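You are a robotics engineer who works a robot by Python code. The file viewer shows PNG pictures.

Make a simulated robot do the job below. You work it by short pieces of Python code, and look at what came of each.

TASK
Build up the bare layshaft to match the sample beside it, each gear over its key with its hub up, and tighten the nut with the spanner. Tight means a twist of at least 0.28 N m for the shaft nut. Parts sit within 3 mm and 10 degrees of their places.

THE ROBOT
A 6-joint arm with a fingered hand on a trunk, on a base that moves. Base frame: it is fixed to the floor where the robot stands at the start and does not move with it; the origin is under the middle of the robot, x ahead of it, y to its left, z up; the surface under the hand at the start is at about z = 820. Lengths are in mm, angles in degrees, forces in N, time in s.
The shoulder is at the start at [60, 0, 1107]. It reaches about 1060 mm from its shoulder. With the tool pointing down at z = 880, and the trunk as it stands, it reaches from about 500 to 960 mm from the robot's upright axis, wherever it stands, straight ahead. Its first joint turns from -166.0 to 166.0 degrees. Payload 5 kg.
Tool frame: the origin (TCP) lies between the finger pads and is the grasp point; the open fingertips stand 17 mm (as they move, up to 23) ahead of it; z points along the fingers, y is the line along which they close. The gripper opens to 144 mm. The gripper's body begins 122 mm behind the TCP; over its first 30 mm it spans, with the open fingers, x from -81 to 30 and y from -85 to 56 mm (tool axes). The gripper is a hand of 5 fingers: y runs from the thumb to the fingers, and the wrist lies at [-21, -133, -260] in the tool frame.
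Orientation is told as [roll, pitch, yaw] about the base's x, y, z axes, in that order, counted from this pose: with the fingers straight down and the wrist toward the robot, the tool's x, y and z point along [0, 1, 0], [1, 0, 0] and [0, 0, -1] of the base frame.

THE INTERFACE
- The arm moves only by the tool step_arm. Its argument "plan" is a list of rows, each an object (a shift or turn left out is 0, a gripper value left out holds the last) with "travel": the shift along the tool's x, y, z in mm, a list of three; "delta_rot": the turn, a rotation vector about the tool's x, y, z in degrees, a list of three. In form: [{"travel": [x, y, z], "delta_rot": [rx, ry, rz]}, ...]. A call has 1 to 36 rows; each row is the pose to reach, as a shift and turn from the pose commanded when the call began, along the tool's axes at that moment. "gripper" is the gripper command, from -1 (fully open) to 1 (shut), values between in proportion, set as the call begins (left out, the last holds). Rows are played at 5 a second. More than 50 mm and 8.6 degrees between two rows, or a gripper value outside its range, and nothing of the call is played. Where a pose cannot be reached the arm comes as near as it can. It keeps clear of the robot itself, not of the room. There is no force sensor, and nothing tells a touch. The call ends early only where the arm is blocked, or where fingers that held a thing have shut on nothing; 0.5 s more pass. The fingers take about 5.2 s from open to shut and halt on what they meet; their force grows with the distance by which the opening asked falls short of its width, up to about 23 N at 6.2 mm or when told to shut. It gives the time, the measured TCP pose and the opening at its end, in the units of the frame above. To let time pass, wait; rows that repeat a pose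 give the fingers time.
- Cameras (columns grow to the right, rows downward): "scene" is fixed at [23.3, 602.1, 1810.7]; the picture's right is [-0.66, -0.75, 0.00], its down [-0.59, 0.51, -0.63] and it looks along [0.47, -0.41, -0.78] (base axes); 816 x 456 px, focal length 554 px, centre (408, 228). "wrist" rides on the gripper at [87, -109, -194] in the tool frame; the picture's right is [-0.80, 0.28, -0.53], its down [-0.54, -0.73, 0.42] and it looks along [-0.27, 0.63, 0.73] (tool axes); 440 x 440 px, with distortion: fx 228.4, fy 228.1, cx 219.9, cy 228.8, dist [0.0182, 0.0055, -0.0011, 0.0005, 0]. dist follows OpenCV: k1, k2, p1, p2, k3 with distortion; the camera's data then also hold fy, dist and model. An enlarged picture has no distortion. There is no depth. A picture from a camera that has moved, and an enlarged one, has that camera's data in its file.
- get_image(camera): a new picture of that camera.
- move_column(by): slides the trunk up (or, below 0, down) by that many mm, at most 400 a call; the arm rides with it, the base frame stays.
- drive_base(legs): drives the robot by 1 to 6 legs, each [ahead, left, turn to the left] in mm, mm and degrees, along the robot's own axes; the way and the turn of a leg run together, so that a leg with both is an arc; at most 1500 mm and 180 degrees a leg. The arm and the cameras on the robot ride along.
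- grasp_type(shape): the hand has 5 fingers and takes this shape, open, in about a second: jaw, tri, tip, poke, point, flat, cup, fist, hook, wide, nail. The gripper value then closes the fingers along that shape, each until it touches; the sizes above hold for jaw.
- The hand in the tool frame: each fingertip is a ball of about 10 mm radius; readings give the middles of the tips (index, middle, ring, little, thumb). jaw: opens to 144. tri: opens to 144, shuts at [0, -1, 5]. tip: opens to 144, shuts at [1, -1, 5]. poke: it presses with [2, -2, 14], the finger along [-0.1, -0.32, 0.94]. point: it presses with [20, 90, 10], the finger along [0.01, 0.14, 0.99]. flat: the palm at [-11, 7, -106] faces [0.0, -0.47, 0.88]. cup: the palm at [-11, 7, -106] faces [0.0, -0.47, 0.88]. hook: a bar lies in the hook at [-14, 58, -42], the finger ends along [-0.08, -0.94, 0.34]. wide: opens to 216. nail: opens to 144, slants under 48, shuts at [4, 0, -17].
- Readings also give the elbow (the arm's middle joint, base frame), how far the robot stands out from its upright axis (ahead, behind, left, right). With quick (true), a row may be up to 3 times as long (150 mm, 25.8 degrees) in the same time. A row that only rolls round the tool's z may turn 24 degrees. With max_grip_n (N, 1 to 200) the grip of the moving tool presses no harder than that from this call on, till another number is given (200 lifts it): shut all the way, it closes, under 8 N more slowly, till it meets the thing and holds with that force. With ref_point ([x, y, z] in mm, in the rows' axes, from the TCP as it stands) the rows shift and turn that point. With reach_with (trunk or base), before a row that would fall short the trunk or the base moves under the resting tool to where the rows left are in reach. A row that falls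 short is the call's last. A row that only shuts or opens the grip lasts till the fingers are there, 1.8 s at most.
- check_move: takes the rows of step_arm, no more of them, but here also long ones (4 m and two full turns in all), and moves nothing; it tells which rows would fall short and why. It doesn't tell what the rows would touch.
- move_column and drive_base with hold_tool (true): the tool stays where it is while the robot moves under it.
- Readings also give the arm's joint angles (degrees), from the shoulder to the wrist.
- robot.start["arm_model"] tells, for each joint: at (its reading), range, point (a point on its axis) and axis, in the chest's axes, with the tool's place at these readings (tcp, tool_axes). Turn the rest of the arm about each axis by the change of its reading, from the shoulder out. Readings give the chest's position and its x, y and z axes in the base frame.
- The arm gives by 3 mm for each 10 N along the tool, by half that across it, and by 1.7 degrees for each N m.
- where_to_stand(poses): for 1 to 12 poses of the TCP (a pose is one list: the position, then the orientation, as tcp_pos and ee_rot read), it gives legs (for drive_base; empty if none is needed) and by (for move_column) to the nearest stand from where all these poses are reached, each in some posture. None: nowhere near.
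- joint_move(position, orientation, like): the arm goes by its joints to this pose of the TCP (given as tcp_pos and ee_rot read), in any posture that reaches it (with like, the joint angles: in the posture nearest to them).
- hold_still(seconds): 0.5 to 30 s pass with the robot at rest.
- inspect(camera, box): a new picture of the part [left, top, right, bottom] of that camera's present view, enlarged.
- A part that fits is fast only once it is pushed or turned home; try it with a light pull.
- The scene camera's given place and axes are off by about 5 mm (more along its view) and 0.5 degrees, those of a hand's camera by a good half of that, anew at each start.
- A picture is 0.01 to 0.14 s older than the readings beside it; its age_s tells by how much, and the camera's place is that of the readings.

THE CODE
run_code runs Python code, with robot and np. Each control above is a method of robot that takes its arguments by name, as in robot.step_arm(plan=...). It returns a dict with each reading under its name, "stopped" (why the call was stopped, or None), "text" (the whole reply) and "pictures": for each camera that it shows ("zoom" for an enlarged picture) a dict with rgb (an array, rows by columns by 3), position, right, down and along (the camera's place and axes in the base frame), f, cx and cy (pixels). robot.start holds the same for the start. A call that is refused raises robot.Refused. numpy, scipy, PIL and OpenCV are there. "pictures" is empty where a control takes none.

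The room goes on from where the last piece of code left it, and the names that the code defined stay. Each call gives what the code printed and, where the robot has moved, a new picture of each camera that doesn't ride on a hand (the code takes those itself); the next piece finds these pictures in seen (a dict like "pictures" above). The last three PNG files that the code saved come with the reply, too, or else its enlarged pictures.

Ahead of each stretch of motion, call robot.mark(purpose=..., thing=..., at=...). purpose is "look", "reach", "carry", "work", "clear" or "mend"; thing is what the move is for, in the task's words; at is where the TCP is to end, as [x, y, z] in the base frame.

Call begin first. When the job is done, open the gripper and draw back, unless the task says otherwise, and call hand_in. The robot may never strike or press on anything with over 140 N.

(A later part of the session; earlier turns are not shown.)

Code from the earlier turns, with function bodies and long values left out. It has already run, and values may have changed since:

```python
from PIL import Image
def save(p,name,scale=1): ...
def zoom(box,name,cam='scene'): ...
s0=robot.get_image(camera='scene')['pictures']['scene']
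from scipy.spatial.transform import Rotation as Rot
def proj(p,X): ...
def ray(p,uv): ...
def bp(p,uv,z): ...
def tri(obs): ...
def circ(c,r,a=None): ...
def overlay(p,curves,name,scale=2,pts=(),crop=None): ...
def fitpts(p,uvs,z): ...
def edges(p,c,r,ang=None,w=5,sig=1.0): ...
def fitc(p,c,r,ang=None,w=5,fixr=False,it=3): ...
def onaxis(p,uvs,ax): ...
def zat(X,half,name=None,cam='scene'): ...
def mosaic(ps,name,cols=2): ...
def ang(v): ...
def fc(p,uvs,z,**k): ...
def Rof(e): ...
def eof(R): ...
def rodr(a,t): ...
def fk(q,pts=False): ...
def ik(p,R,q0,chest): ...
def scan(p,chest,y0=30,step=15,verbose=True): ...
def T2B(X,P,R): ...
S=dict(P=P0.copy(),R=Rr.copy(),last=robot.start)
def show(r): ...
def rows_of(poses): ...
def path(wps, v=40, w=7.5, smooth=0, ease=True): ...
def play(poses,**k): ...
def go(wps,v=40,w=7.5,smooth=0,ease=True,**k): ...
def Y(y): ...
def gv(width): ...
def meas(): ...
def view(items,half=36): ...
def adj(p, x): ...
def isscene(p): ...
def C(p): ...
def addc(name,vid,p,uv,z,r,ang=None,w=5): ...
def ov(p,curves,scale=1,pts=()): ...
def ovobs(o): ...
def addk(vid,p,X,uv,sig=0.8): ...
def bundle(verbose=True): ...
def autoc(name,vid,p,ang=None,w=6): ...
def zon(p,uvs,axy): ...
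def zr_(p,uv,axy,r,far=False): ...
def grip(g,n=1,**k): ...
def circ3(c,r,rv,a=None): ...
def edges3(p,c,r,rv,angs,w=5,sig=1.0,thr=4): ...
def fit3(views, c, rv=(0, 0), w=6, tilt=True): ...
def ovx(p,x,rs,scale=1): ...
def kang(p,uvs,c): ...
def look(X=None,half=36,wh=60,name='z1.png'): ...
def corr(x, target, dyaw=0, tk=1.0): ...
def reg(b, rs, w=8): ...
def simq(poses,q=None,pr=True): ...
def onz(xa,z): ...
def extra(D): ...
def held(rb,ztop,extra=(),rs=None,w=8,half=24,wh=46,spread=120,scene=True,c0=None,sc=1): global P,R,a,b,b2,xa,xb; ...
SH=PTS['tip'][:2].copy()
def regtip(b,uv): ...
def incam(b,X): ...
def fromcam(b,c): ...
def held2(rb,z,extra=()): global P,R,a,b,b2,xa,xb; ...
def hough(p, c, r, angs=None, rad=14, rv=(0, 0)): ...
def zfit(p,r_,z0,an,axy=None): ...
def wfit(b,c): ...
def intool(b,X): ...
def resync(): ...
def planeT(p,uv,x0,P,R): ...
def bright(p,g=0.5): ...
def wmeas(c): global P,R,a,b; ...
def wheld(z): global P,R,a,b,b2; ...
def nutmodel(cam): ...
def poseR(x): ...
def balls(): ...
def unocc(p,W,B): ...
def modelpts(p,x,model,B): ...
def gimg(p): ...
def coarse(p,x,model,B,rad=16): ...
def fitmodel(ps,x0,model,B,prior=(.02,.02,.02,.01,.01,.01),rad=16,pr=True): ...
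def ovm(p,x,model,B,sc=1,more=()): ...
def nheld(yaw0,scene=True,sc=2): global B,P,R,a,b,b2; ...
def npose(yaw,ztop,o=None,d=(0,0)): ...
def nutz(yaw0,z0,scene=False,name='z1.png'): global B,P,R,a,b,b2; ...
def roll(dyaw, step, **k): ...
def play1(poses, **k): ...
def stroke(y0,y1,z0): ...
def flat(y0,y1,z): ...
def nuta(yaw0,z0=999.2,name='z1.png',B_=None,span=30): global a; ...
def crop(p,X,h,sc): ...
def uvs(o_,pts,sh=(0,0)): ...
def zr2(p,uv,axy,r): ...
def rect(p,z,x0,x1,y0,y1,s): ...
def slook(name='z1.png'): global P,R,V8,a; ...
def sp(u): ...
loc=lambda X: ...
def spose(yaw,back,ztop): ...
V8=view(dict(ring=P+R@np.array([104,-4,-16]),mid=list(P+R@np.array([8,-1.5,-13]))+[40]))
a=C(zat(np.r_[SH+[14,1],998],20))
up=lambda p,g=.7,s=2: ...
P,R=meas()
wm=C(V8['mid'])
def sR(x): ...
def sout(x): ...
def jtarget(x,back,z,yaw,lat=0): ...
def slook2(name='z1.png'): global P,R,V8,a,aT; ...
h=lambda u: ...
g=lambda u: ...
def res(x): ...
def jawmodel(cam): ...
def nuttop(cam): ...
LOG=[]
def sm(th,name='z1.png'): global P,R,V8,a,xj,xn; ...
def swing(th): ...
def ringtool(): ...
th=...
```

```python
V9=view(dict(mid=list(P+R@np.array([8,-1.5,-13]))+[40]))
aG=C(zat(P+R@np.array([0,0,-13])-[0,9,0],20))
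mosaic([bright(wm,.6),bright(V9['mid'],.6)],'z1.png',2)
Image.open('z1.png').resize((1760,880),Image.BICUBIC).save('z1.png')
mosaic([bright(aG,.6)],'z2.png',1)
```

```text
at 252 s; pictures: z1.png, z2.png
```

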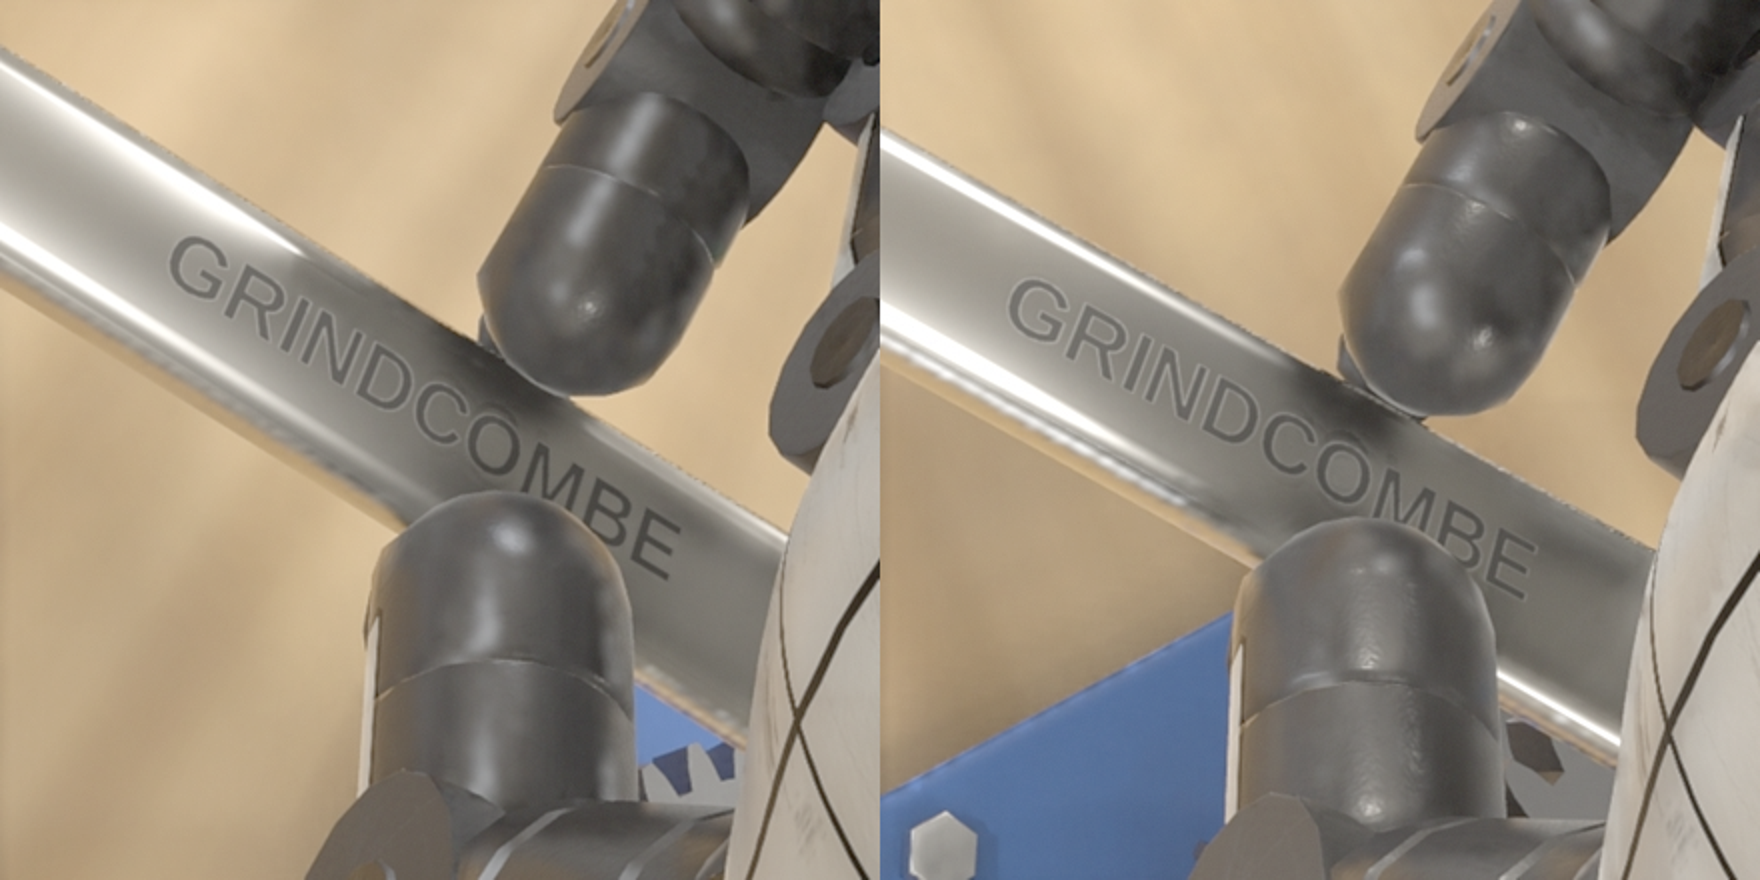

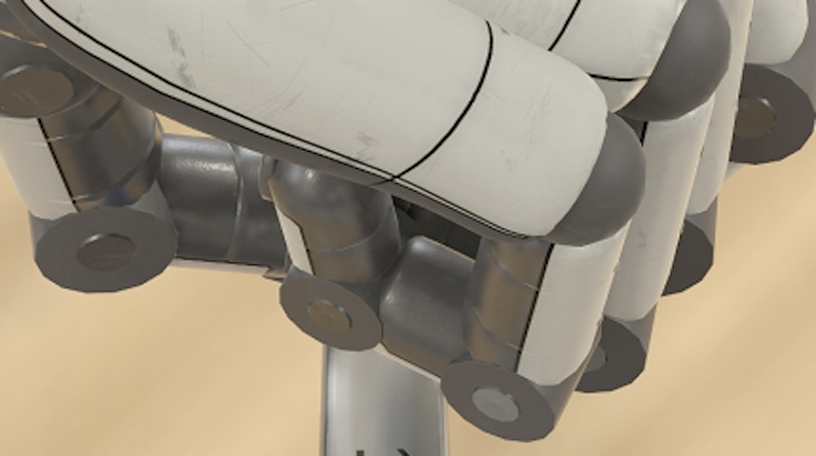

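```python
simq([swing(t) for t in np.arange(63,122,2)])
for k in range(4):
    l0=th-LOG[-1][1]
    robot.mark(purpose='work',thing='tighten the shaft nut with the spanner',at=[float(v) for v in swing(th+6)[0]])
    r=play([swing(th+d) for d in (2,4,6)]);th+=6;sm(th)
    if r['stopped'] or th-LOG[-1][1]>min(7.5,l0+1.3) or LOG[-1][10]>-7.5: break
```

```text
n 30 err 0.0 maxstep [0. 1. 0. 1. 1. 1. 2.] min [-30.  27.   0.  69. -60. 117. 114.] max [-19.  40.   0.  90. -24. 131. 167.] end [-19.  27.   0.  90. -24. 117. 167.]
t 253.3 tcp [566.9, 208.0, 985.2] rot [1.4, 1.6, -135.7] w 10.5 stop None | cmd [567.2 207.1 985.2] [   1.5    1.8 -135.5]
  tips [[5.1, 12.6, -15.7], [-11.7, -5.1, -74.8], [-34.6, -8.7, -84.8], [-52.1, -11.3, -93.7], [3.2, -20.9, -17.6]] q [-28.5, 39.8, 0.0, 70.1, -58.0, 130.8, 117.7] chest [2.1, 1.1, 1106.1]
fit [645.1  135.49 998.06] tilt [0.56 1.16] res 0.076 [88]
cmd,nut,jaw,ring [67.   60.91 63.4  65.52] lag [-0.9 -0.5 -0. ] dyaw -0.24 ring in tool [104.6  -6.8  -9.8] tips [  5.1  12.6 -15.7] [  3.2 -20.9 -17.6] nutz 998.12 jaw off [-1.6 -0.1  0. ]
t 254.3 tcp [559.8, 200.7, 985.2] rot [1.5, 1.7, -141.1] w 10.4 stop None | cmd [559.6 200.1 985.2] [   1.5    1.8 -141.5]
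  tips [[5.1, 12.6, -15.7], [-11.7, -5.1, -74.8], [-34.6, -8.7, -84.8], [-52.1, -11.3, -93.7], [3.2, -22.3, -16.1]] q [-27.4, 39.1, 0.0, 71.3, -55.7, 131.0, 121.8] chest [2.1, 1.0, 1106.1]
fit [631.02 124.27 996.94] tilt [0.23 1.48] res 0.079 [87]
cmd,nut,jaw,ring [73.   66.27 67.75 70.59] lag [-0.3 -0.5 -0. ] dyaw 0.36 ring in tool [104.6  -7.5  -9. ] tips [  5.1  12.6 -15.7] [  3.2 -22.3 -16.1] nutz 998.12 jaw off [-1.7 -0.3  0. ]
t 255.3 tcp [552.3, 193.1, 986.4] rot [1.7, 1.8, -147.2] w 9.9 stop None | cmd [551.4 194.  985.2] [   1.5    1.8 -147.5]
  tips [[5.0, 12.6, -17.8], [-11.7, -5.1, -74.8], [-34.6, -8.7, -84.8], [-52.1, -11.3, -93.7], [2.8, -23.1, -16.6]] q [-26.1, 38.0, 0.0, 73.0, -52.6, 130.5, 126.9] chest [2.0, 2.2, 1106.4]
fit [617.25 111.09 997.22] tilt [0.88 1.18] res 0.076 [89]
cmd,nut,jaw,ring [79.   71.55 74.1  75.96] lag [ 1.3 -0.3 -1.2] dyaw 0.26 ring in tool [104.1 -10.7  -8.3] tips [  5.   12.6 -17.8] [  2.8 -23.1 -16.6] nutz 998.09 jaw off [-1.2  0.4  0. ]
t 256.2 tcp [545.8, 188.9, 985.7] rot [1.8, 2.0, -153.2] w 9.9 stop None | cmd [542.6 188.8 985.2] [   1.5    1.8 -153.5]
  tips [[4.8, 10.4, -17.3], [-11.7, -5.1, -74.8], [-34.6, -8.7, -84.8], [-52.1, -11.3, -93.7], [2.4, -23.5, -15.9]] q [-24.9, 36.8, 0.0, 74.8, -49.3, 129.6, 132.1] chest [2.1, 2.1, 1106.4]
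fit [ 606.47  107.38 1018.31] tilt [  2.63 -20.53] res 0.048 [35]
cmd,nut,jaw,ring [85.   76.42 79.36 79.07] lag [ 1.4 -2.9 -0.4] dyaw 0.26 ring in tool [100.8 -19.3 -29.1] tips [  4.8  10.4 -17.3] [  2.4 -23.5 -15.9] nutz 998.1 jaw off [-1.2  0.4  0. ]
at 257 s; pictures: scene, z1.png
```

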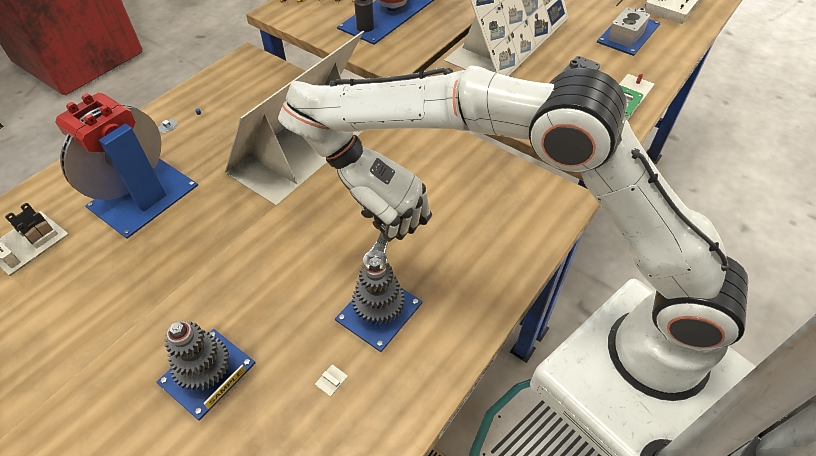

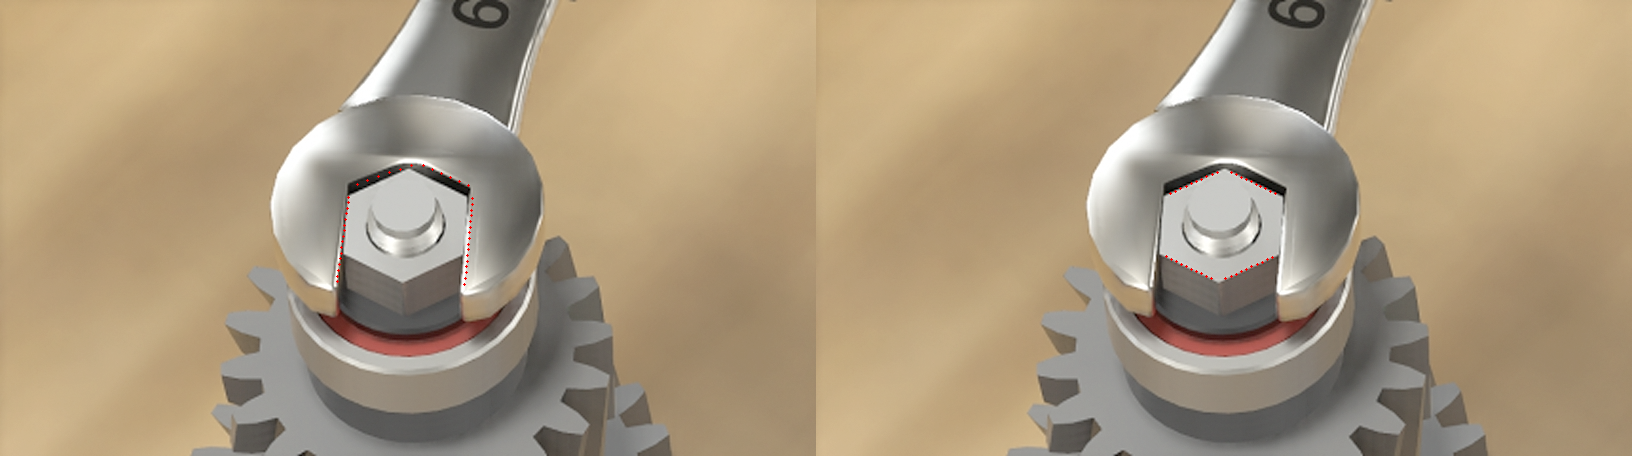

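```python
V10=view(dict(mid=list(P+R@np.array([8,-1.5,-13]))+[40],ring=P+R@np.array([104.5,-12,-8])))
mosaic([bright(V9['mid'],.6),bright(V10['mid'],.6)],'z1.png',2)
Image.open('z1.png').resize((1760,880),Image.BICUBIC).save('z1.png')
def ringtool(y=-13,z=-8,V=None):
    q=C((V or V8)['ring']);c=P+R@np.array([104.3,y,z]);x=fit3([(q,10.67,0,None)],bp(q,hough(q,c,10.67,rad=16),c[2]),w=4);return intool(q,x),x
print(ringtool(V=V10))
aG=C(zat(P+R@np.array([-30,0,-13])-[0,9,0],30))
mosaic([bright(aG,.6),V10['ring']],'z2.png',2)
print(S['last']['text'])
```

```text
fit [603.23 101.62 996.1 ] tilt [1.16 1.34] res 0.074 [90]
(array([103.9 , -13.08,  -6.92]), array([603.23, 101.62, 996.1 ,   1.16,   1.34]))
clock: 256.2
tcp_pos: [545.8, 188.9, 985.7]
ee_rot: [1.8, 2.0, -153.2]
grip_width: 9.9
shape: nail
fingertips: [[4.8, 10.4, -17.3], [-11.7, -5.1, -74.8], [-34.6, -8.7, -84.8], [-52.1, -11.3, -93.7], [2.4, -23.5, -15.9]]
joint angles: [-24.9, 36.8, 0.0, 74.8, -49.3, 129.6, 132.1]
elbow: [282.8, 104.7, 1365.9]
joints allow a turn about the tool's z of: [40.0, -160.0]
trunk travel left (down, up): [-516.0, 74.0]
robot x, y, heading: [-2.1, -0.1, -0.1]
stands out: [703.0, 319.0, 339.0, 319.0]
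chest position: [2.1, 2.1, 1106.4]
chest axes: [[1.0, 0.0001, -0.0019], [-0.0001, 1.0, -0.0016], [0.0019, 0.0016, 1.0]]
at 260 s; pictures: z1.png, z2.png
```

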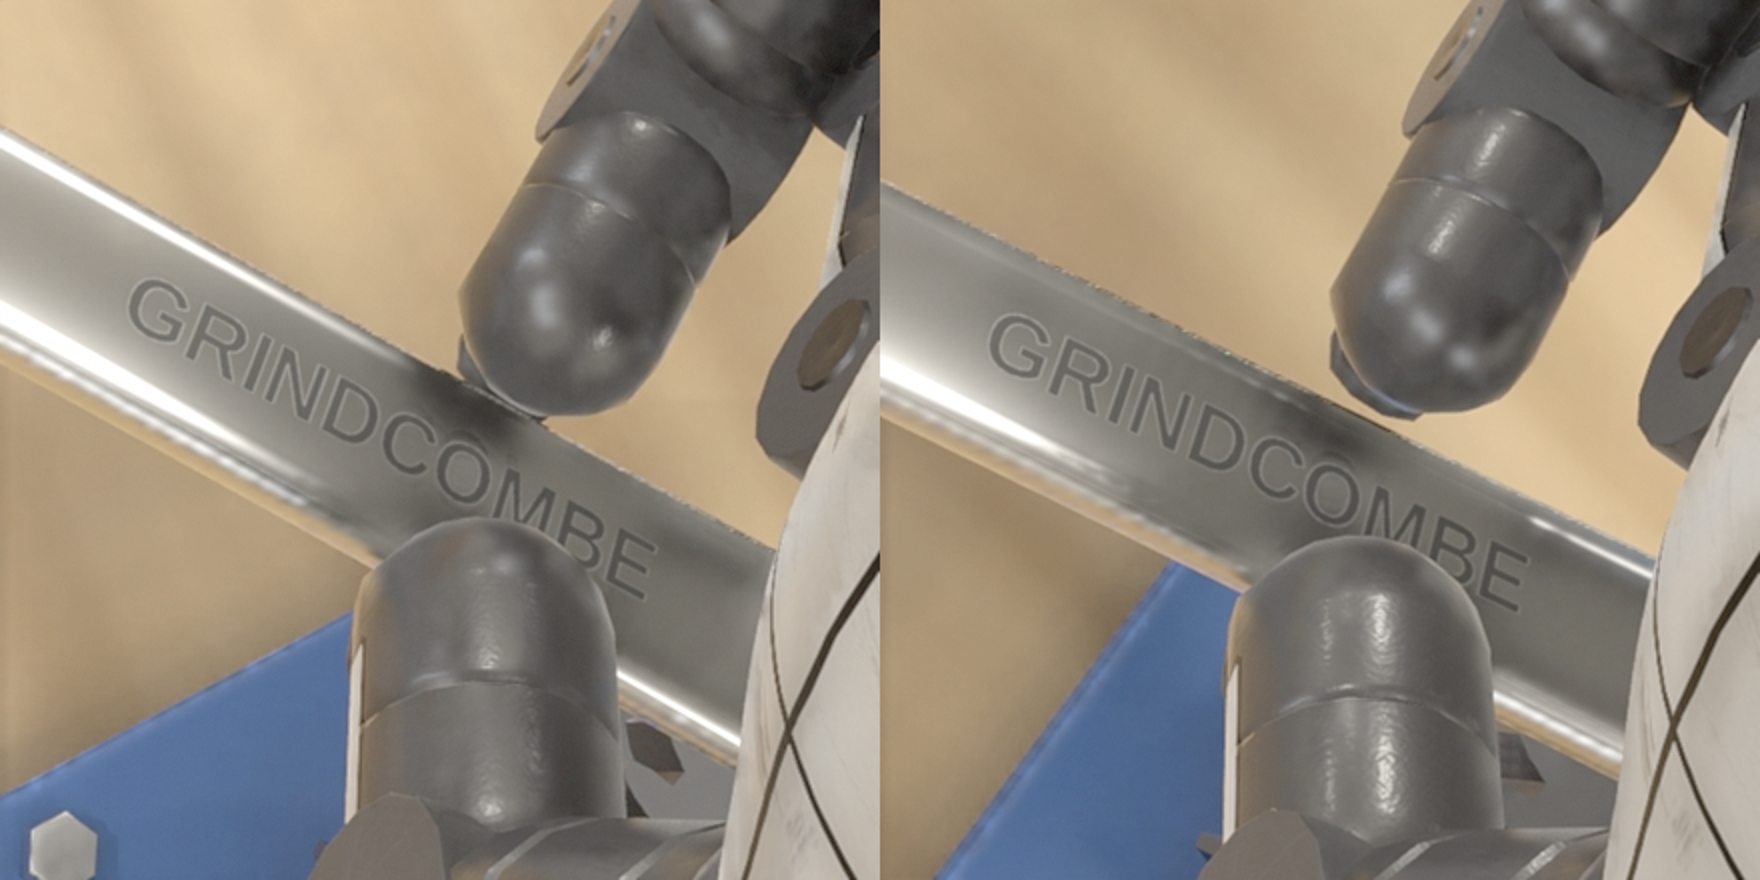

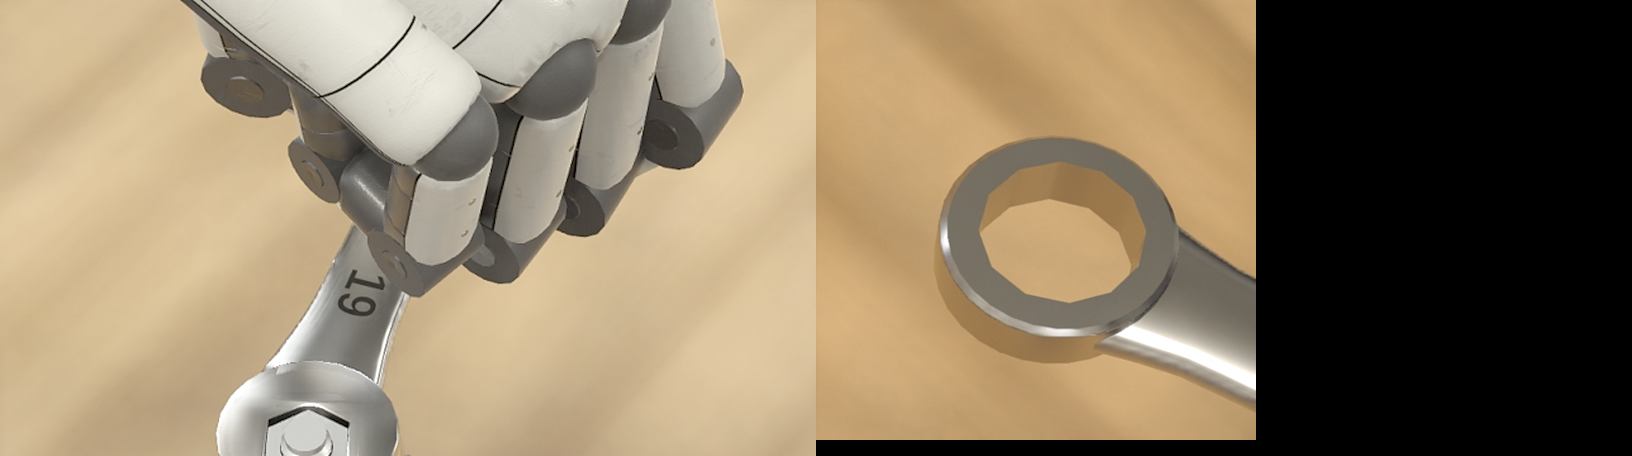

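```python
ld=dict(S['last'])
robot.mark(purpose='work',thing='ease the spanner off the tightened shaft nut',at=[float(v) for v in swing(79)[0]])
r=play([swing(t) for t in (83.5,82,80.5,79)]);th=79
_rt=ringtool
def ringtool(y=-6,z=-8,V=None):
    q=C((V or V8)['ring']);best=None
    c=P+R@np.array([104.3,y,z]);x=fit3([(q,10.67,0,None)],bp(q,hough(q,c,10.67,rad=30),c[2]),w=4);return intool(q,x),x
sm(th)
for d in (ld,S['last']): print(d['chest position'],d['chest axes'][2],d['tcp_pos'],d['grip_width'])
V11=view(dict(mid=list(P+R@np.array([8,-1.5,-13]))+[40]))
mosaic([bright(V10['mid'],.6),bright(V11['mid'],.6)],'z2.png',2)
Image.open('z2.png').resize((1760,880),Image.BICUBIC).save('z2.png')
```

```text
t 261.2 tcp [550.3, 192.2, 984.8] rot [1.6, 1.5, -147.5] w 10.6 stop None | cmd [551.4 194.  985.2] [   1.5    1.8 -147.5]
  tips [[4.7, 13.7, -15.8], [-11.7, -5.1, -74.8], [-34.6, -8.7, -84.8], [-52.1, -11.3, -93.7], [2.0, -20.9, -17.7]] q [-25.9, 38.1, 0.0, 72.9, -52.8, 131.0, 126.7] chest [1.4, 1.0, 1107.0]
fit [609.31 106.12 995.39] tilt [1.02 0.6 ] res 0.081 [90]
cmd,nut,jaw,ring [79.   75.37 78.54 78.59] lag [1.  1.9 0.4] dyaw -0.04 ring in tool [103.8  -4.1  -8.6] tips [  4.7  13.7 -15.8] [  2.  -20.9 -17.7] nutz 998.12 jaw off [ 0.7  0.2 -0. ]
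[2.1, 2.1, 1106.4] [0.0019, 0.0016, 1.0] [545.8, 188.9, 985.7] 9.9
[1.4, 1.0, 1107.0] [0.0013, 0.0012, 1.0] [550.3, 192.2, 984.8] 10.6
at 261 s; pictures: scene, z1.png, z2.png
```

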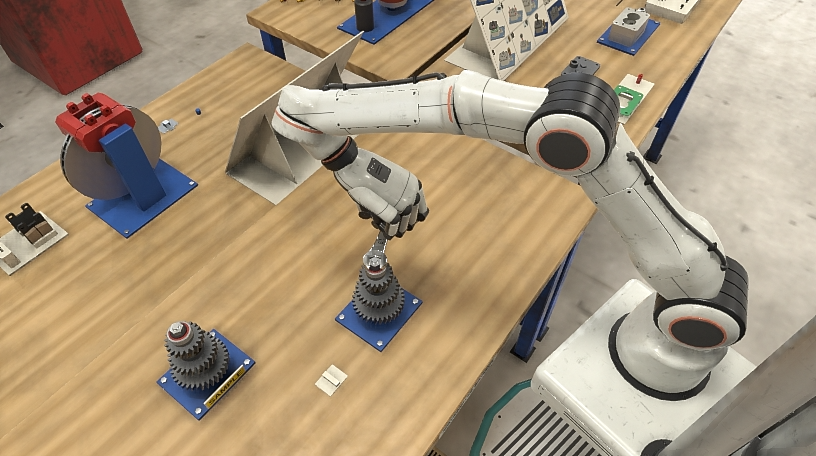

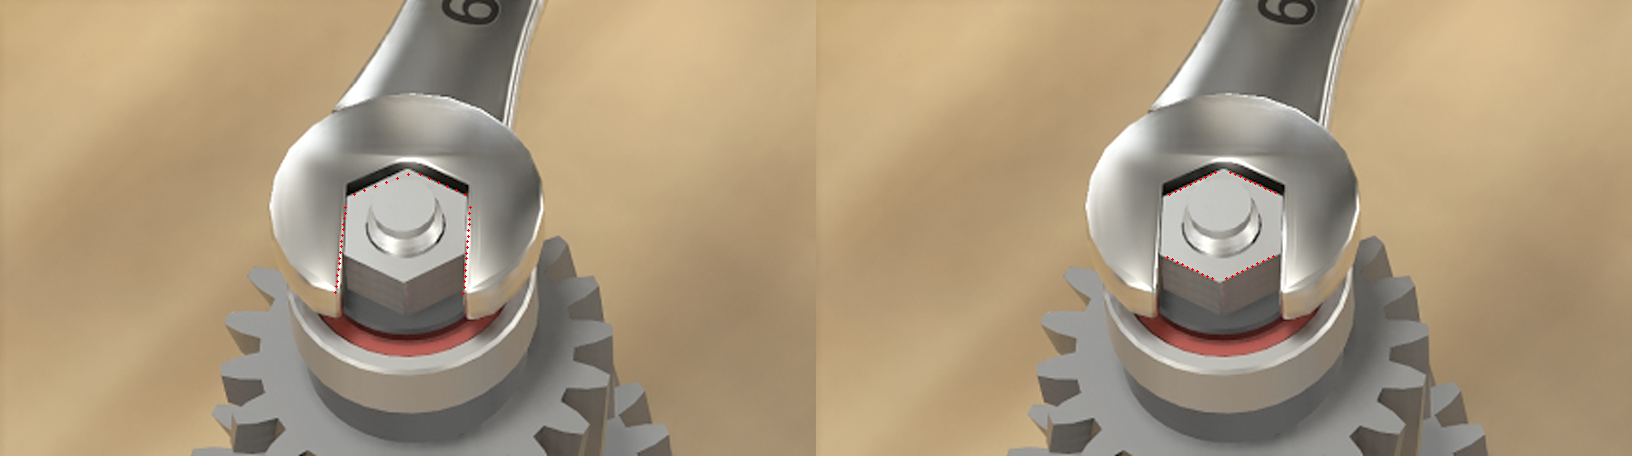

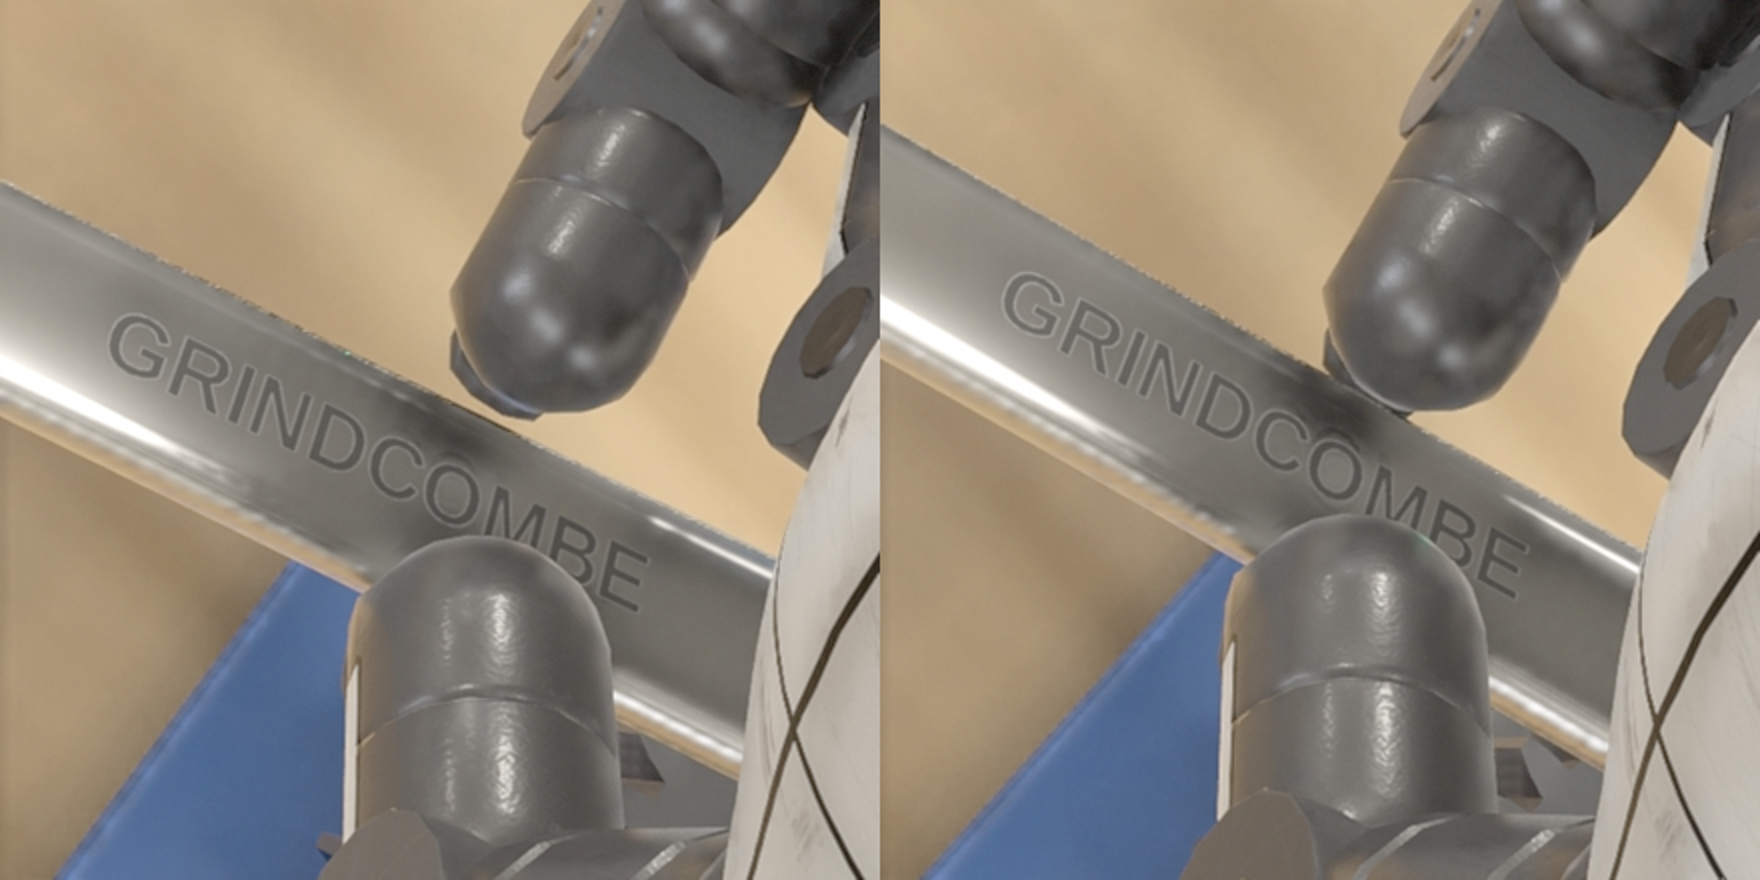

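```python
sc=C(s0)
for u in ((228,175),(275,205),(380,115)): print(bp(sc,u,820))
yj=np.radians(214.65-75.4);ub=-np.array([np.cos(yj),np.sin(yj),0])
p1,R1=swing(76.6)
out=[swing(77.8),(p1+ub*1,R1)]+[(p1+ub*s,R1) for s in (4,9,15,22,30,38)]
Rend=Rot.from_euler('xyz',[3.5,1.5,0],degrees=True).as_matrix()@Y(0);print(eof(Rend))
pend=np.array([736.8,-82,838.])
from scipy.spatial.transform import Slerp
sl=Slerp([0,1],Rot.from_matrix([R1,Rend]))
pa=out[-1][0];c1=pa+ub*70+[0,0,-15];c2=pend+[-25,80,20]
N=26;car=[]
for i in range(1,N+1):
    t=i/N;s=1-(1-t)**1.5;sr=.5*t+.5*(3*t*t-2*t**3)
    car.append(((1-s)**3*pa+3*s*(1-s)**2*c1+3*s*s*(1-s)*c2+s**3*pend,sl(sr).as_matrix()))
Q=simq(out+car)
for (p_,R_) in car[::2]:
    j=p_+R_@np.array([-98,0,-14]);g_=p_+R_@np.array([104,-4,-9]);print(p_.round(0),eof(R_).round(0),'jaw',j.round(0),np.linalg.norm(j[:2]-SH).round(0),'ring',g_.round(0),'cam',(p_+R_@np.array([87,-109,-194])).round(0))
```

```text
[1049.17  310.53  820.  ]
[886.7  276.99 820.  ]
[ 973.61 -119.58  820.  ]
[3.5 1.5 0. ]
n 34 err 0.0 maxstep [ 2.  1.  0.  3. 25.  7. 30.] min [-26.  33.   0.  67. -63.  10. -56.] max [ 12.  42.   0. 103.  40. 133. 127.] end [ 12.  37.   0.  98.  40.  16. -56.]
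[593. 163. 982.] [   2.    2. -142.] jaw [532. 240. 993.] 50.0 ring [660.  83. 994.] cam [ 724.  162. 1181.]
[612. 142. 970.] [   2.    2. -134.] jaw [541. 210. 981.] 78.0 ring [689.  73. 982.] cam [ 741.  159. 1170.]
[631. 118. 955.] [   2.    2. -124.] jaw [549. 173. 966.] 115.0 ring [719.  63. 967.] cam [ 755.  157. 1155.]
[649.  92. 937.] [   2.    2. -113.] jaw [558. 130. 948.] 158.0 ring [746.  56. 950.] cam [ 762.  155. 1138.]
[666.  66. 919.] [   2.    2. -100.] jaw [569.  82. 929.] 206.0 ring [768.  51. 932.] cam [ 762.  151. 1120.]
[681.  40. 901.] [  2.   2. -86.] jaw [583.  33. 911.] 257.0 ring [784.  50. 915.] cam [ 754.  145. 1103.]
[695.  15. 885.] [  3.   2. -73.] jaw [601. -15. 895.] 308.0 ring [792.  49. 899.] cam [ 739.  135. 1088.]
[706.  -8. 872.] [  3.   2. -59.] jaw [622. -59. 881.] 358.0 ring [793.  49. 886.] cam [ 720.  119. 1074.]
[716. -28. 860.] [  3.   2. -45.] jaw [646. -98. 869.] 402.0 ring [787.  47. 875.] cam [ 699.   97. 1063.]
[724. -46. 851.] [  3.   2. -32.] jaw [ 671. -129.  860.] 441.0 ring [776.  43. 866.] cam [ 678.   73. 1054.]
[729. -61. 845.] [  3.   2. -21.] jaw [ 694. -153.  853.] 472.0 ring [763.  37. 860.] cam [ 661.   46. 1047.]
[734. -72. 841.] [  3.   2. -11.] jaw [ 715. -169.  849.] 495.0 ring [750.  30. 856.] cam [ 647.   21. 1043.]
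[736. -80. 838.] [ 3.  2. -3.] jaw [ 731. -179.  846.] 511.0 ring [738.  23. 854.] cam [ 637.    0. 1040.]
at 261 s; pictures: none, as the robot has not moved
```

```python
def mk(c2o,ex,N=200):
    c2=pend+np.array(c2o);L=[]
    for i in range(1,N+1):
        t=i/N;s=1-(1-t)**ex
        L.append(((1-s)**3*pa+3*s*(1-s)**2*c1+3*s*s*(1-s)*c2+s**3*pend,sl(t).as_matrix()))
    return L
q0=simq(out,pr=False)[-1]
for c2o in ([-25,80,20],[-80,0,20],[40,40,20],[-20,20,70],[-100,80,20]):
    for ex in (1,1.5,2.5):
        Q=simq(mk(c2o,ex,40),q0,pr=False);print(c2o,ex,'min q6',Q[:,5].min().round(1),'max step',np.abs(np.diff(Q,axis=0)).max().round(1),'tot',np.abs(np.diff(Q,axis=0)).max(1).sum().round(0))
```

```text
[-25, 80, 20] 1 min q6 9.6 max step 24.8 tot 241.0
[-25, 80, 20] 1.5 min q6 9.6 max step 22.6 tot 242.0
[-25, 80, 20] 2.5 min q6 9.6 max step 21.2 tot 242.0
[-80, 0, 20] 1 min q6 8.3 max step 24.4 tot 245.0
[-80, 0, 20] 1.5 min q6 9.1 max step 21.7 tot 245.0
[-80, 0, 20] 2.5 min q6 9.6 max step 21.0 tot 243.0
[40, 40, 20] 1 min q6 11.1 max step 20.9 tot 234.0
[40, 40, 20] 1.5 min q6 10.2 max step 21.1 tot 237.0
[40, 40, 20] 2.5 min q6 9.7 max step 21.0 tot 241.0
[-20, 20, 70] 1 min q6 11.2 max step 20.4 tot 233.0
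[-20, 20, 70] 1.5 min q6 10.2 max step 20.7 tot 236.0
[-20, 20, 70] 2.5 min q6 9.7 max step 20.9 tot 240.0
[-100, 80, 20] 1 min q6 7.8 max step 29.2 tot 248.0
[-100, 80, 20] 1.5 min q6 8.9 max step 23.6 tot 248.0
[-100, 80, 20] 2.5 min q6 9.6 max step 21.2 tot 244.0
at 261 s; pictures: none, as the robot has not moved
```

```python
L=mk([0,50,25],1.4,160);Q=simq(L,q0,pr=False)
pp=np.array([pa]+[l[0] for l in L])
cost=np.maximum(np.abs(np.diff(Q,axis=0)).max(1)/9,np.linalg.norm(np.diff(pp,axis=0),axis=1)/20);cum=np.cumsum(cost)
sp=np.r_[.5,.7,.9,np.ones(int(np.ceil(cum[-1]-3.7))),.8,.55,.25];tt=np.cumsum(sp)/sp.sum()*cum[-1]
car=[L[min(len(L)-1,int(np.searchsorted(cum,t-1e-6)))] for t in tt];print(len(car));simq(out+car)
robot.mark(purpose='carry',thing='spanner back to its place',at=[float(v) for v in pend])
r=play(out+car)
P,R=meas();V8=view(dict(ring=P+R@np.array([104,-4,-9]),mid=list(P+R@np.array([8,-1.5,-13]))+[40]))
print(ringtool(-4,-9))
mosaic([V8['full'],bright(V8['mid'],.6),V8['ring']],'z1.png',3)
```

```text
33
n 41 err 0.0 maxstep [ 3.  1.  0.  3.  9.  9. 11.] min [-26.  34.   0.  68. -61.  10. -56.] max [ 12.  42.   0. 101.  40. 133. 127.] end [ 12.  37.   0.  98.  40.  16. -56.]
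t 270.2 tcp [736.9, -83.8, 837.9] rot [3.8, 1.5, -0.1] w 9.8 stop None | cmd [736.8 -82.  838. ] [3.5 1.5 0. ]
  tips [[5.1, 13.4, -16.1], [-13.1, -4.4, -75.1], [-35.2, -7.9, -85.2], [-50.4, -11.5, -94.2], [1.0, -21.1, -16.0]] q [12.4, 37.2, 0.0, 98.0, 40.6, 16.6, -56.0] chest [1.5, -0.4, 1106.1]
fit [731.85  19.04 850.74] tilt [-0.3 -2.6] res 0.074 [90]
(array([103.39,  -4.66,  -6.  ]), array([731.85,  19.04, 850.74,  -0.3 ,  -2.6 ]))
at 270 s; pictures: scene, z1.png
```

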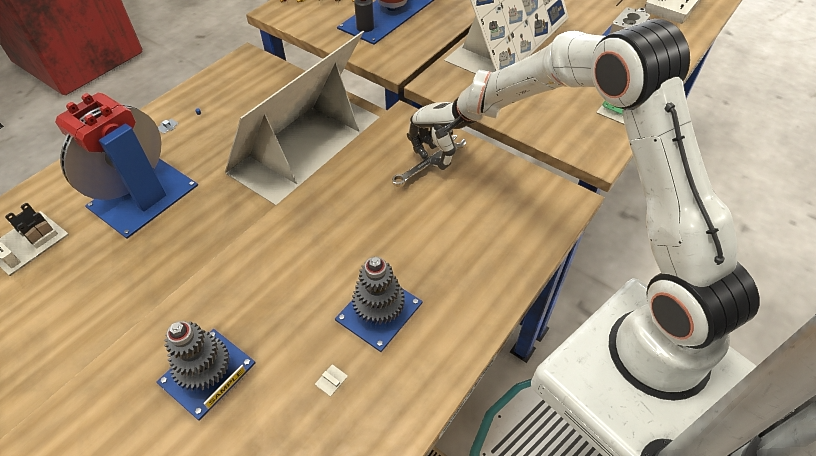

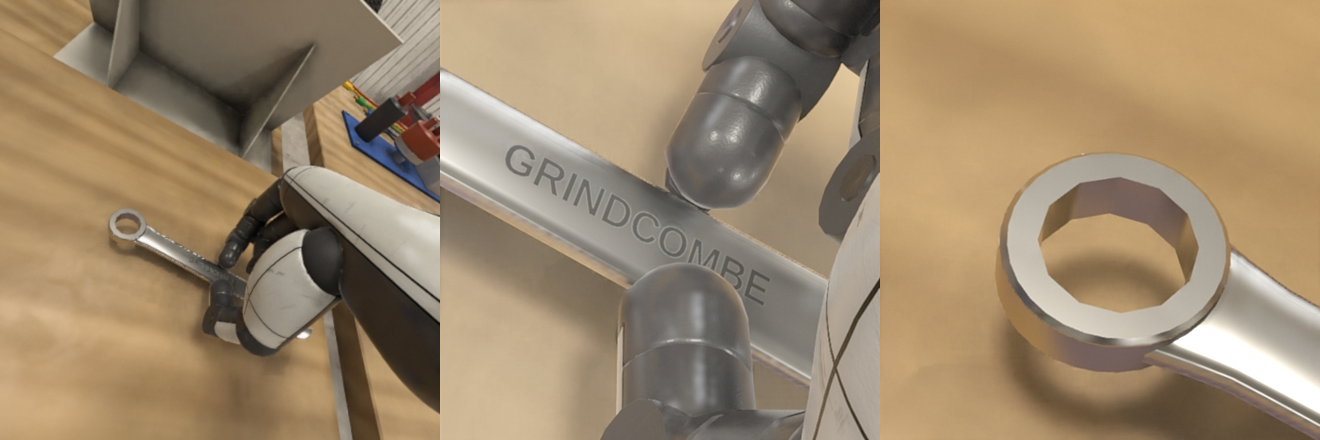

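```python
Rd=Rot.from_euler('xyz',[4.3,3.0,0],degrees=True).as_matrix()@Y(0);pd=np.array([739.0,-81.5,818.2])
robot.mark(purpose='carry',thing='spanner back to its place',at=[float(v) for v in pd])
sl2=Slerp([0,1],Rot.from_matrix([S['R'],Rd]));p_0=S['P'].copy()
r=play([(p_0+(pd-p_0)*s,sl2(min(1,s*1.3)).as_matrix()) for s in (.2,.48,.73,.9,1)])
P,R=meas();V8=view(dict(ring=P+R@np.array([104,-4,-7]),mid=list(P+R@np.array([8,-1.5,-13]))+[40]))
print(ringtool(-4,-7))
aG=zat(np.array([737,-91,825.]),30)
mosaic([aG,V8['ring']],'z1.png',2)
```

```text
t 271.5 tcp [739.4, -82.5, 818.6] rot [4.3, 3.0, -0.1] w 9.8 stop None | cmd [739.  -81.5 818.2] [ 4.3  3.  -0. ]
  tips [[5.1, 13.4, -16.1], [-13.1, -4.4, -75.1], [-35.2, -7.9, -85.2], [-50.4, -11.5, -94.2], [1.0, -21.1, -16.0]] q [12.4, 40.2, 0.0, 95.8, 39.2, 17.5, -54.7] chest [1.5, -0.3, 1106.1]
fit [734.5   18.89 831.46] tilt [ 0.41 -0.22] res 0.063 [90]
(array([103.31,  -4.57,  -6.84]), array([734.5 ,  18.89, 831.46,   0.41,  -0.22]))
at 272 s; pictures: scene, z1.png
```

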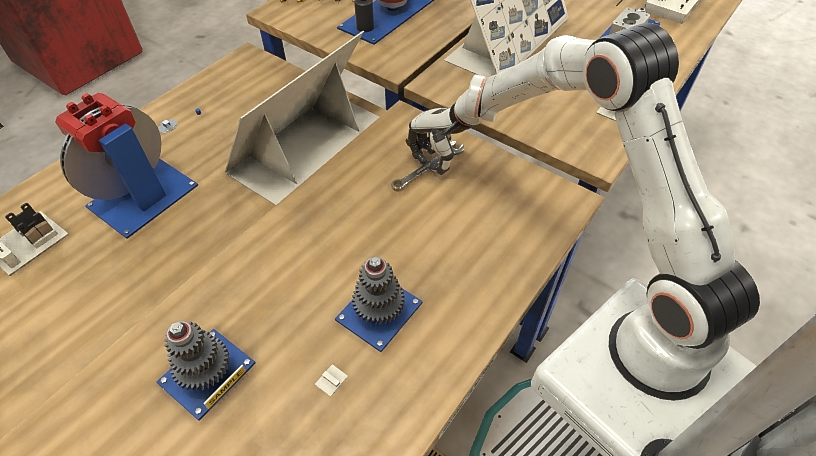

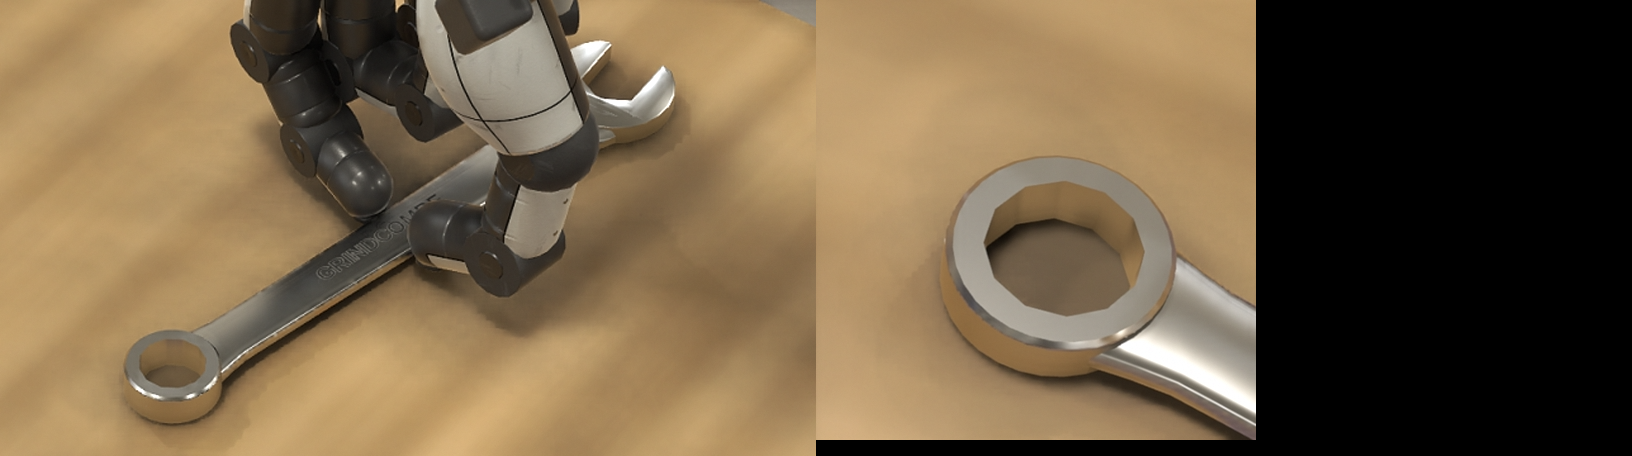

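```python
pu=np.array([725,-90,965.])
robot.mark(purpose='clear',thing='spanner',at=[float(v) for v in pu])
r=grip(gv(34),1)
p_0=S['P'].copy()
ups=[(p_0+np.array([(pu-p_0)[0]*s*s,(pu-p_0)[1]*s*s,(pu-p_0)[2]*s]),S['R']) for s in (.04,.13,.28,.46,.64,.8,.93,1)]
simq(ups)
if S['last']['grip_width']>24: r=play(ups,gripper=gv(70))
a1=zat(np.r_[SH-[0,9],915],62);a2=zat(np.array([611.2,606.9-9,915]),62);a3=zat(np.array([737,-91,825.]),30)
x=nuta(64.63-75.4+60,998.1,None,B_=[]);print(x)
mosaic([a1,a2,a,a3],'z1.png',2)
```

```text
t 272.9 tcp [739.3, -82.4, 818.9] rot [4.3, 3.0, -0.1] w 33.5 stop None | cmd [739.  -81.5 818.2] [ 4.3  3.  -0. ]
  tips [[2.9, 25.6, -15.3], [-12.9, -5.1, -67.9], [-35.5, -10.3, -79.3], [-51.9, -12.2, -88.0], [2.5, -29.1, -16.9]] q [12.4, 40.2, 0.0, 95.9, 39.2, 17.4, -54.6] chest [1.5, -0.3, 1106.1]
n 8 err 0.0 maxstep [0. 3. 0. 0. 5. 3. 4.] min [ 12.  26.   0.  96.  15.  17. -55.] max [ 13.  40.   0.  96.  39.  33. -38.] end [ 13.  26.   0.  96.  15.  33. -38.]
t 275.0 tcp [724.7, -90.6, 963.5] rot [4.3, 3.0, -0.1] w 71.1 stop None | cmd [725. -90. 965.] [ 4.3  3.  -0. ]
  tips [[0.4, 44.0, 3.6], [-13.6, -5.3, -67.4], [-35.5, -10.1, -78.0], [-51.9, -12.2, -88.0], [-0.3, -47.0, 2.8]] q [13.6, 25.5, 0.0, 95.8, 15.6, 32.5, -38.3] chest [1.3, -0.3, 1106.1]
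pose [497.31 275.6  998.15  -0.    -0.    49.27] res 0.034 [85]
[497.31 275.6  998.15  -0.    -0.    49.27]
at 275 s; pictures: scene, z1.png
```

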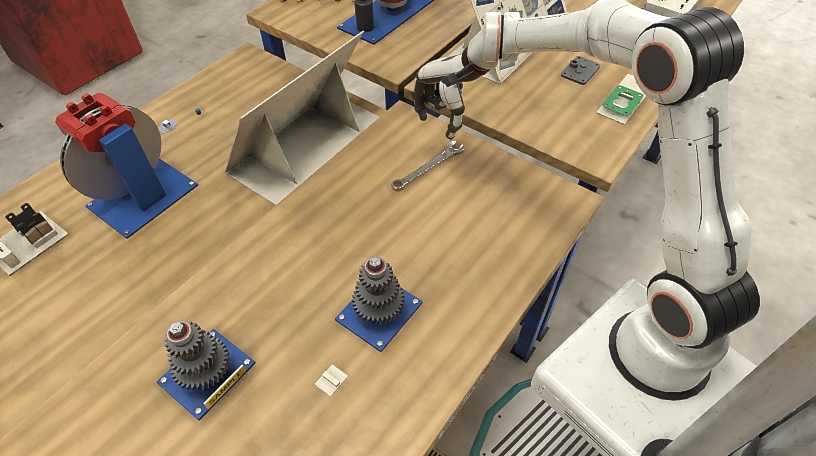

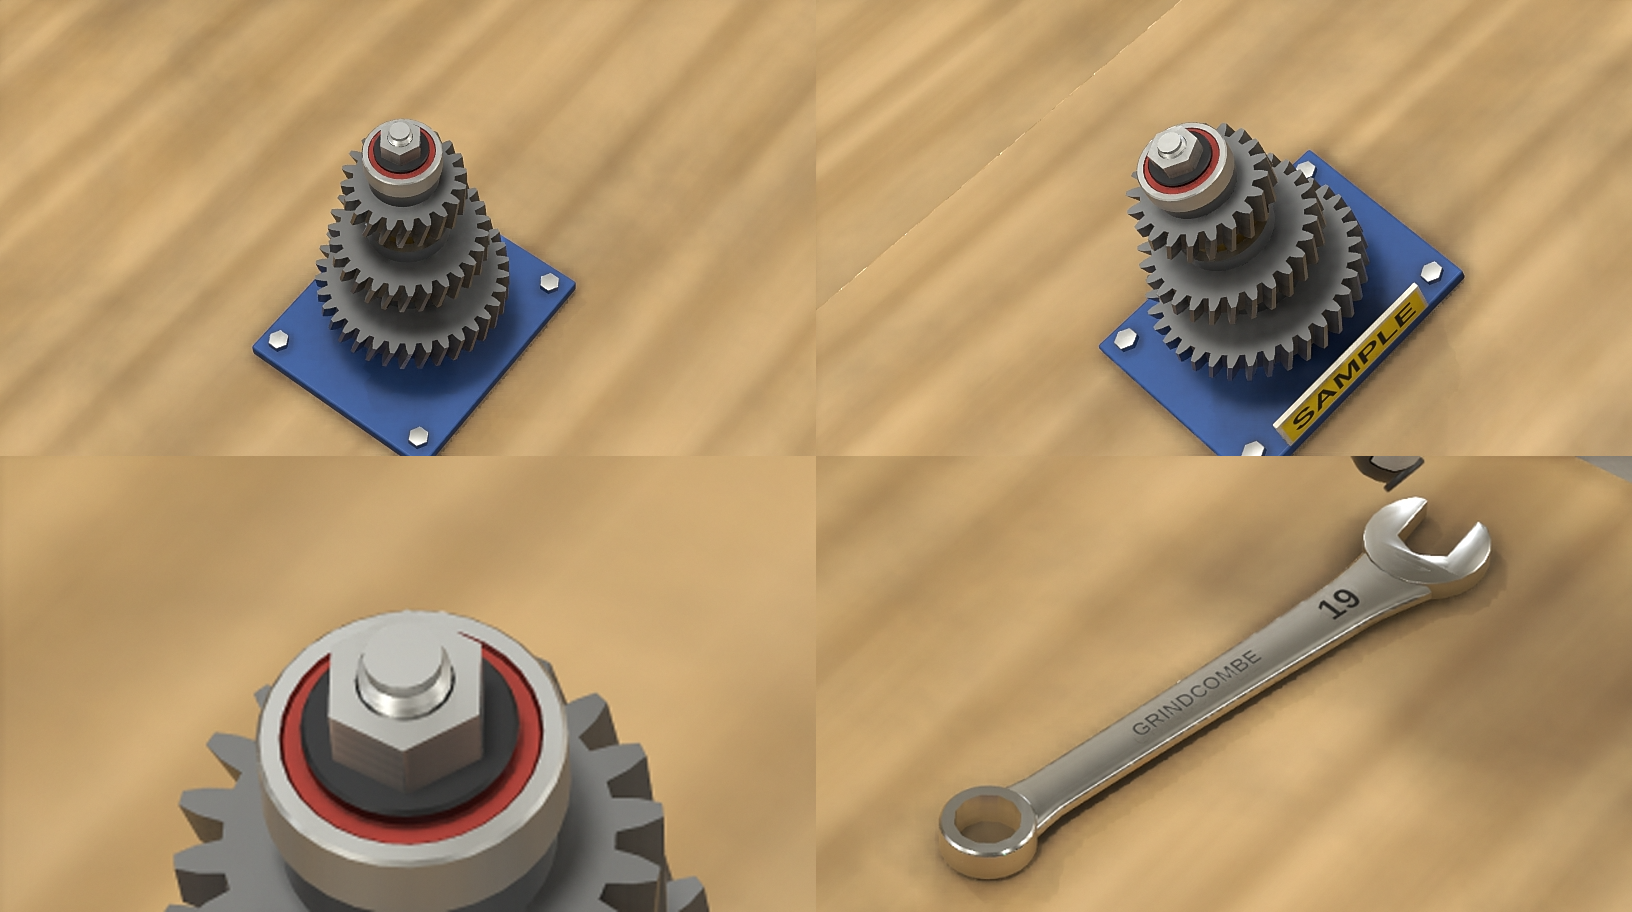

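```python
now=robot.get_image(camera='scene')['pictures']['scene']
mosaic([robot.start['pictures']['scene'],now],'z1.png',2)
```

```text
at 275 s; pictures: z1.png
```

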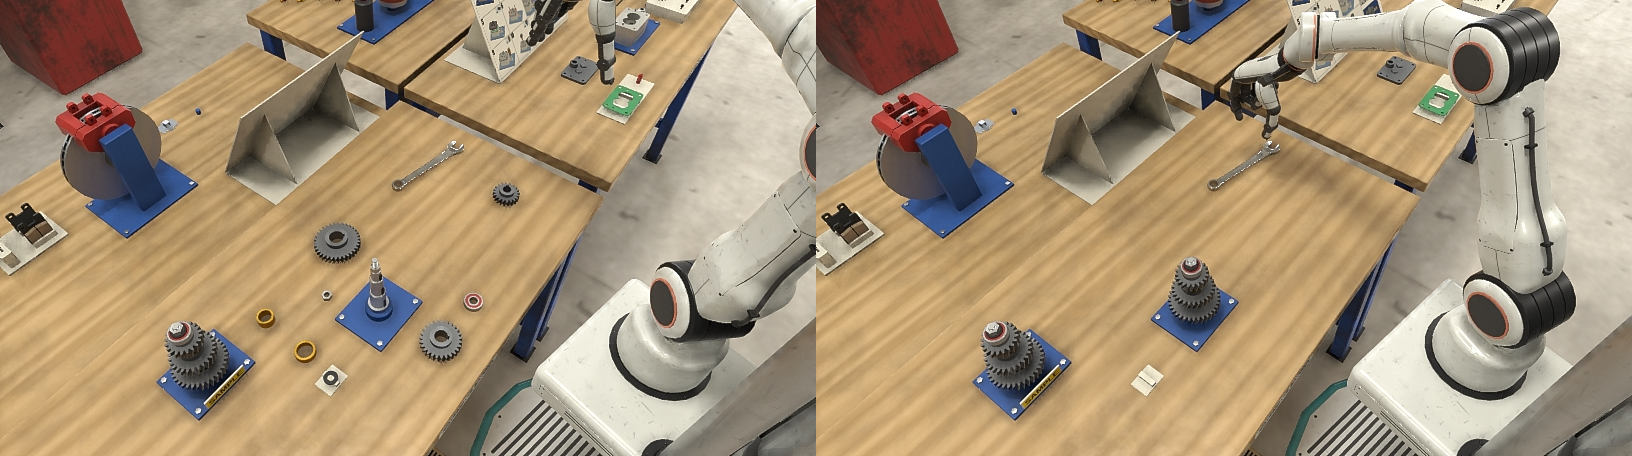

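Request:
hand_in()

```text
Handed in.
```

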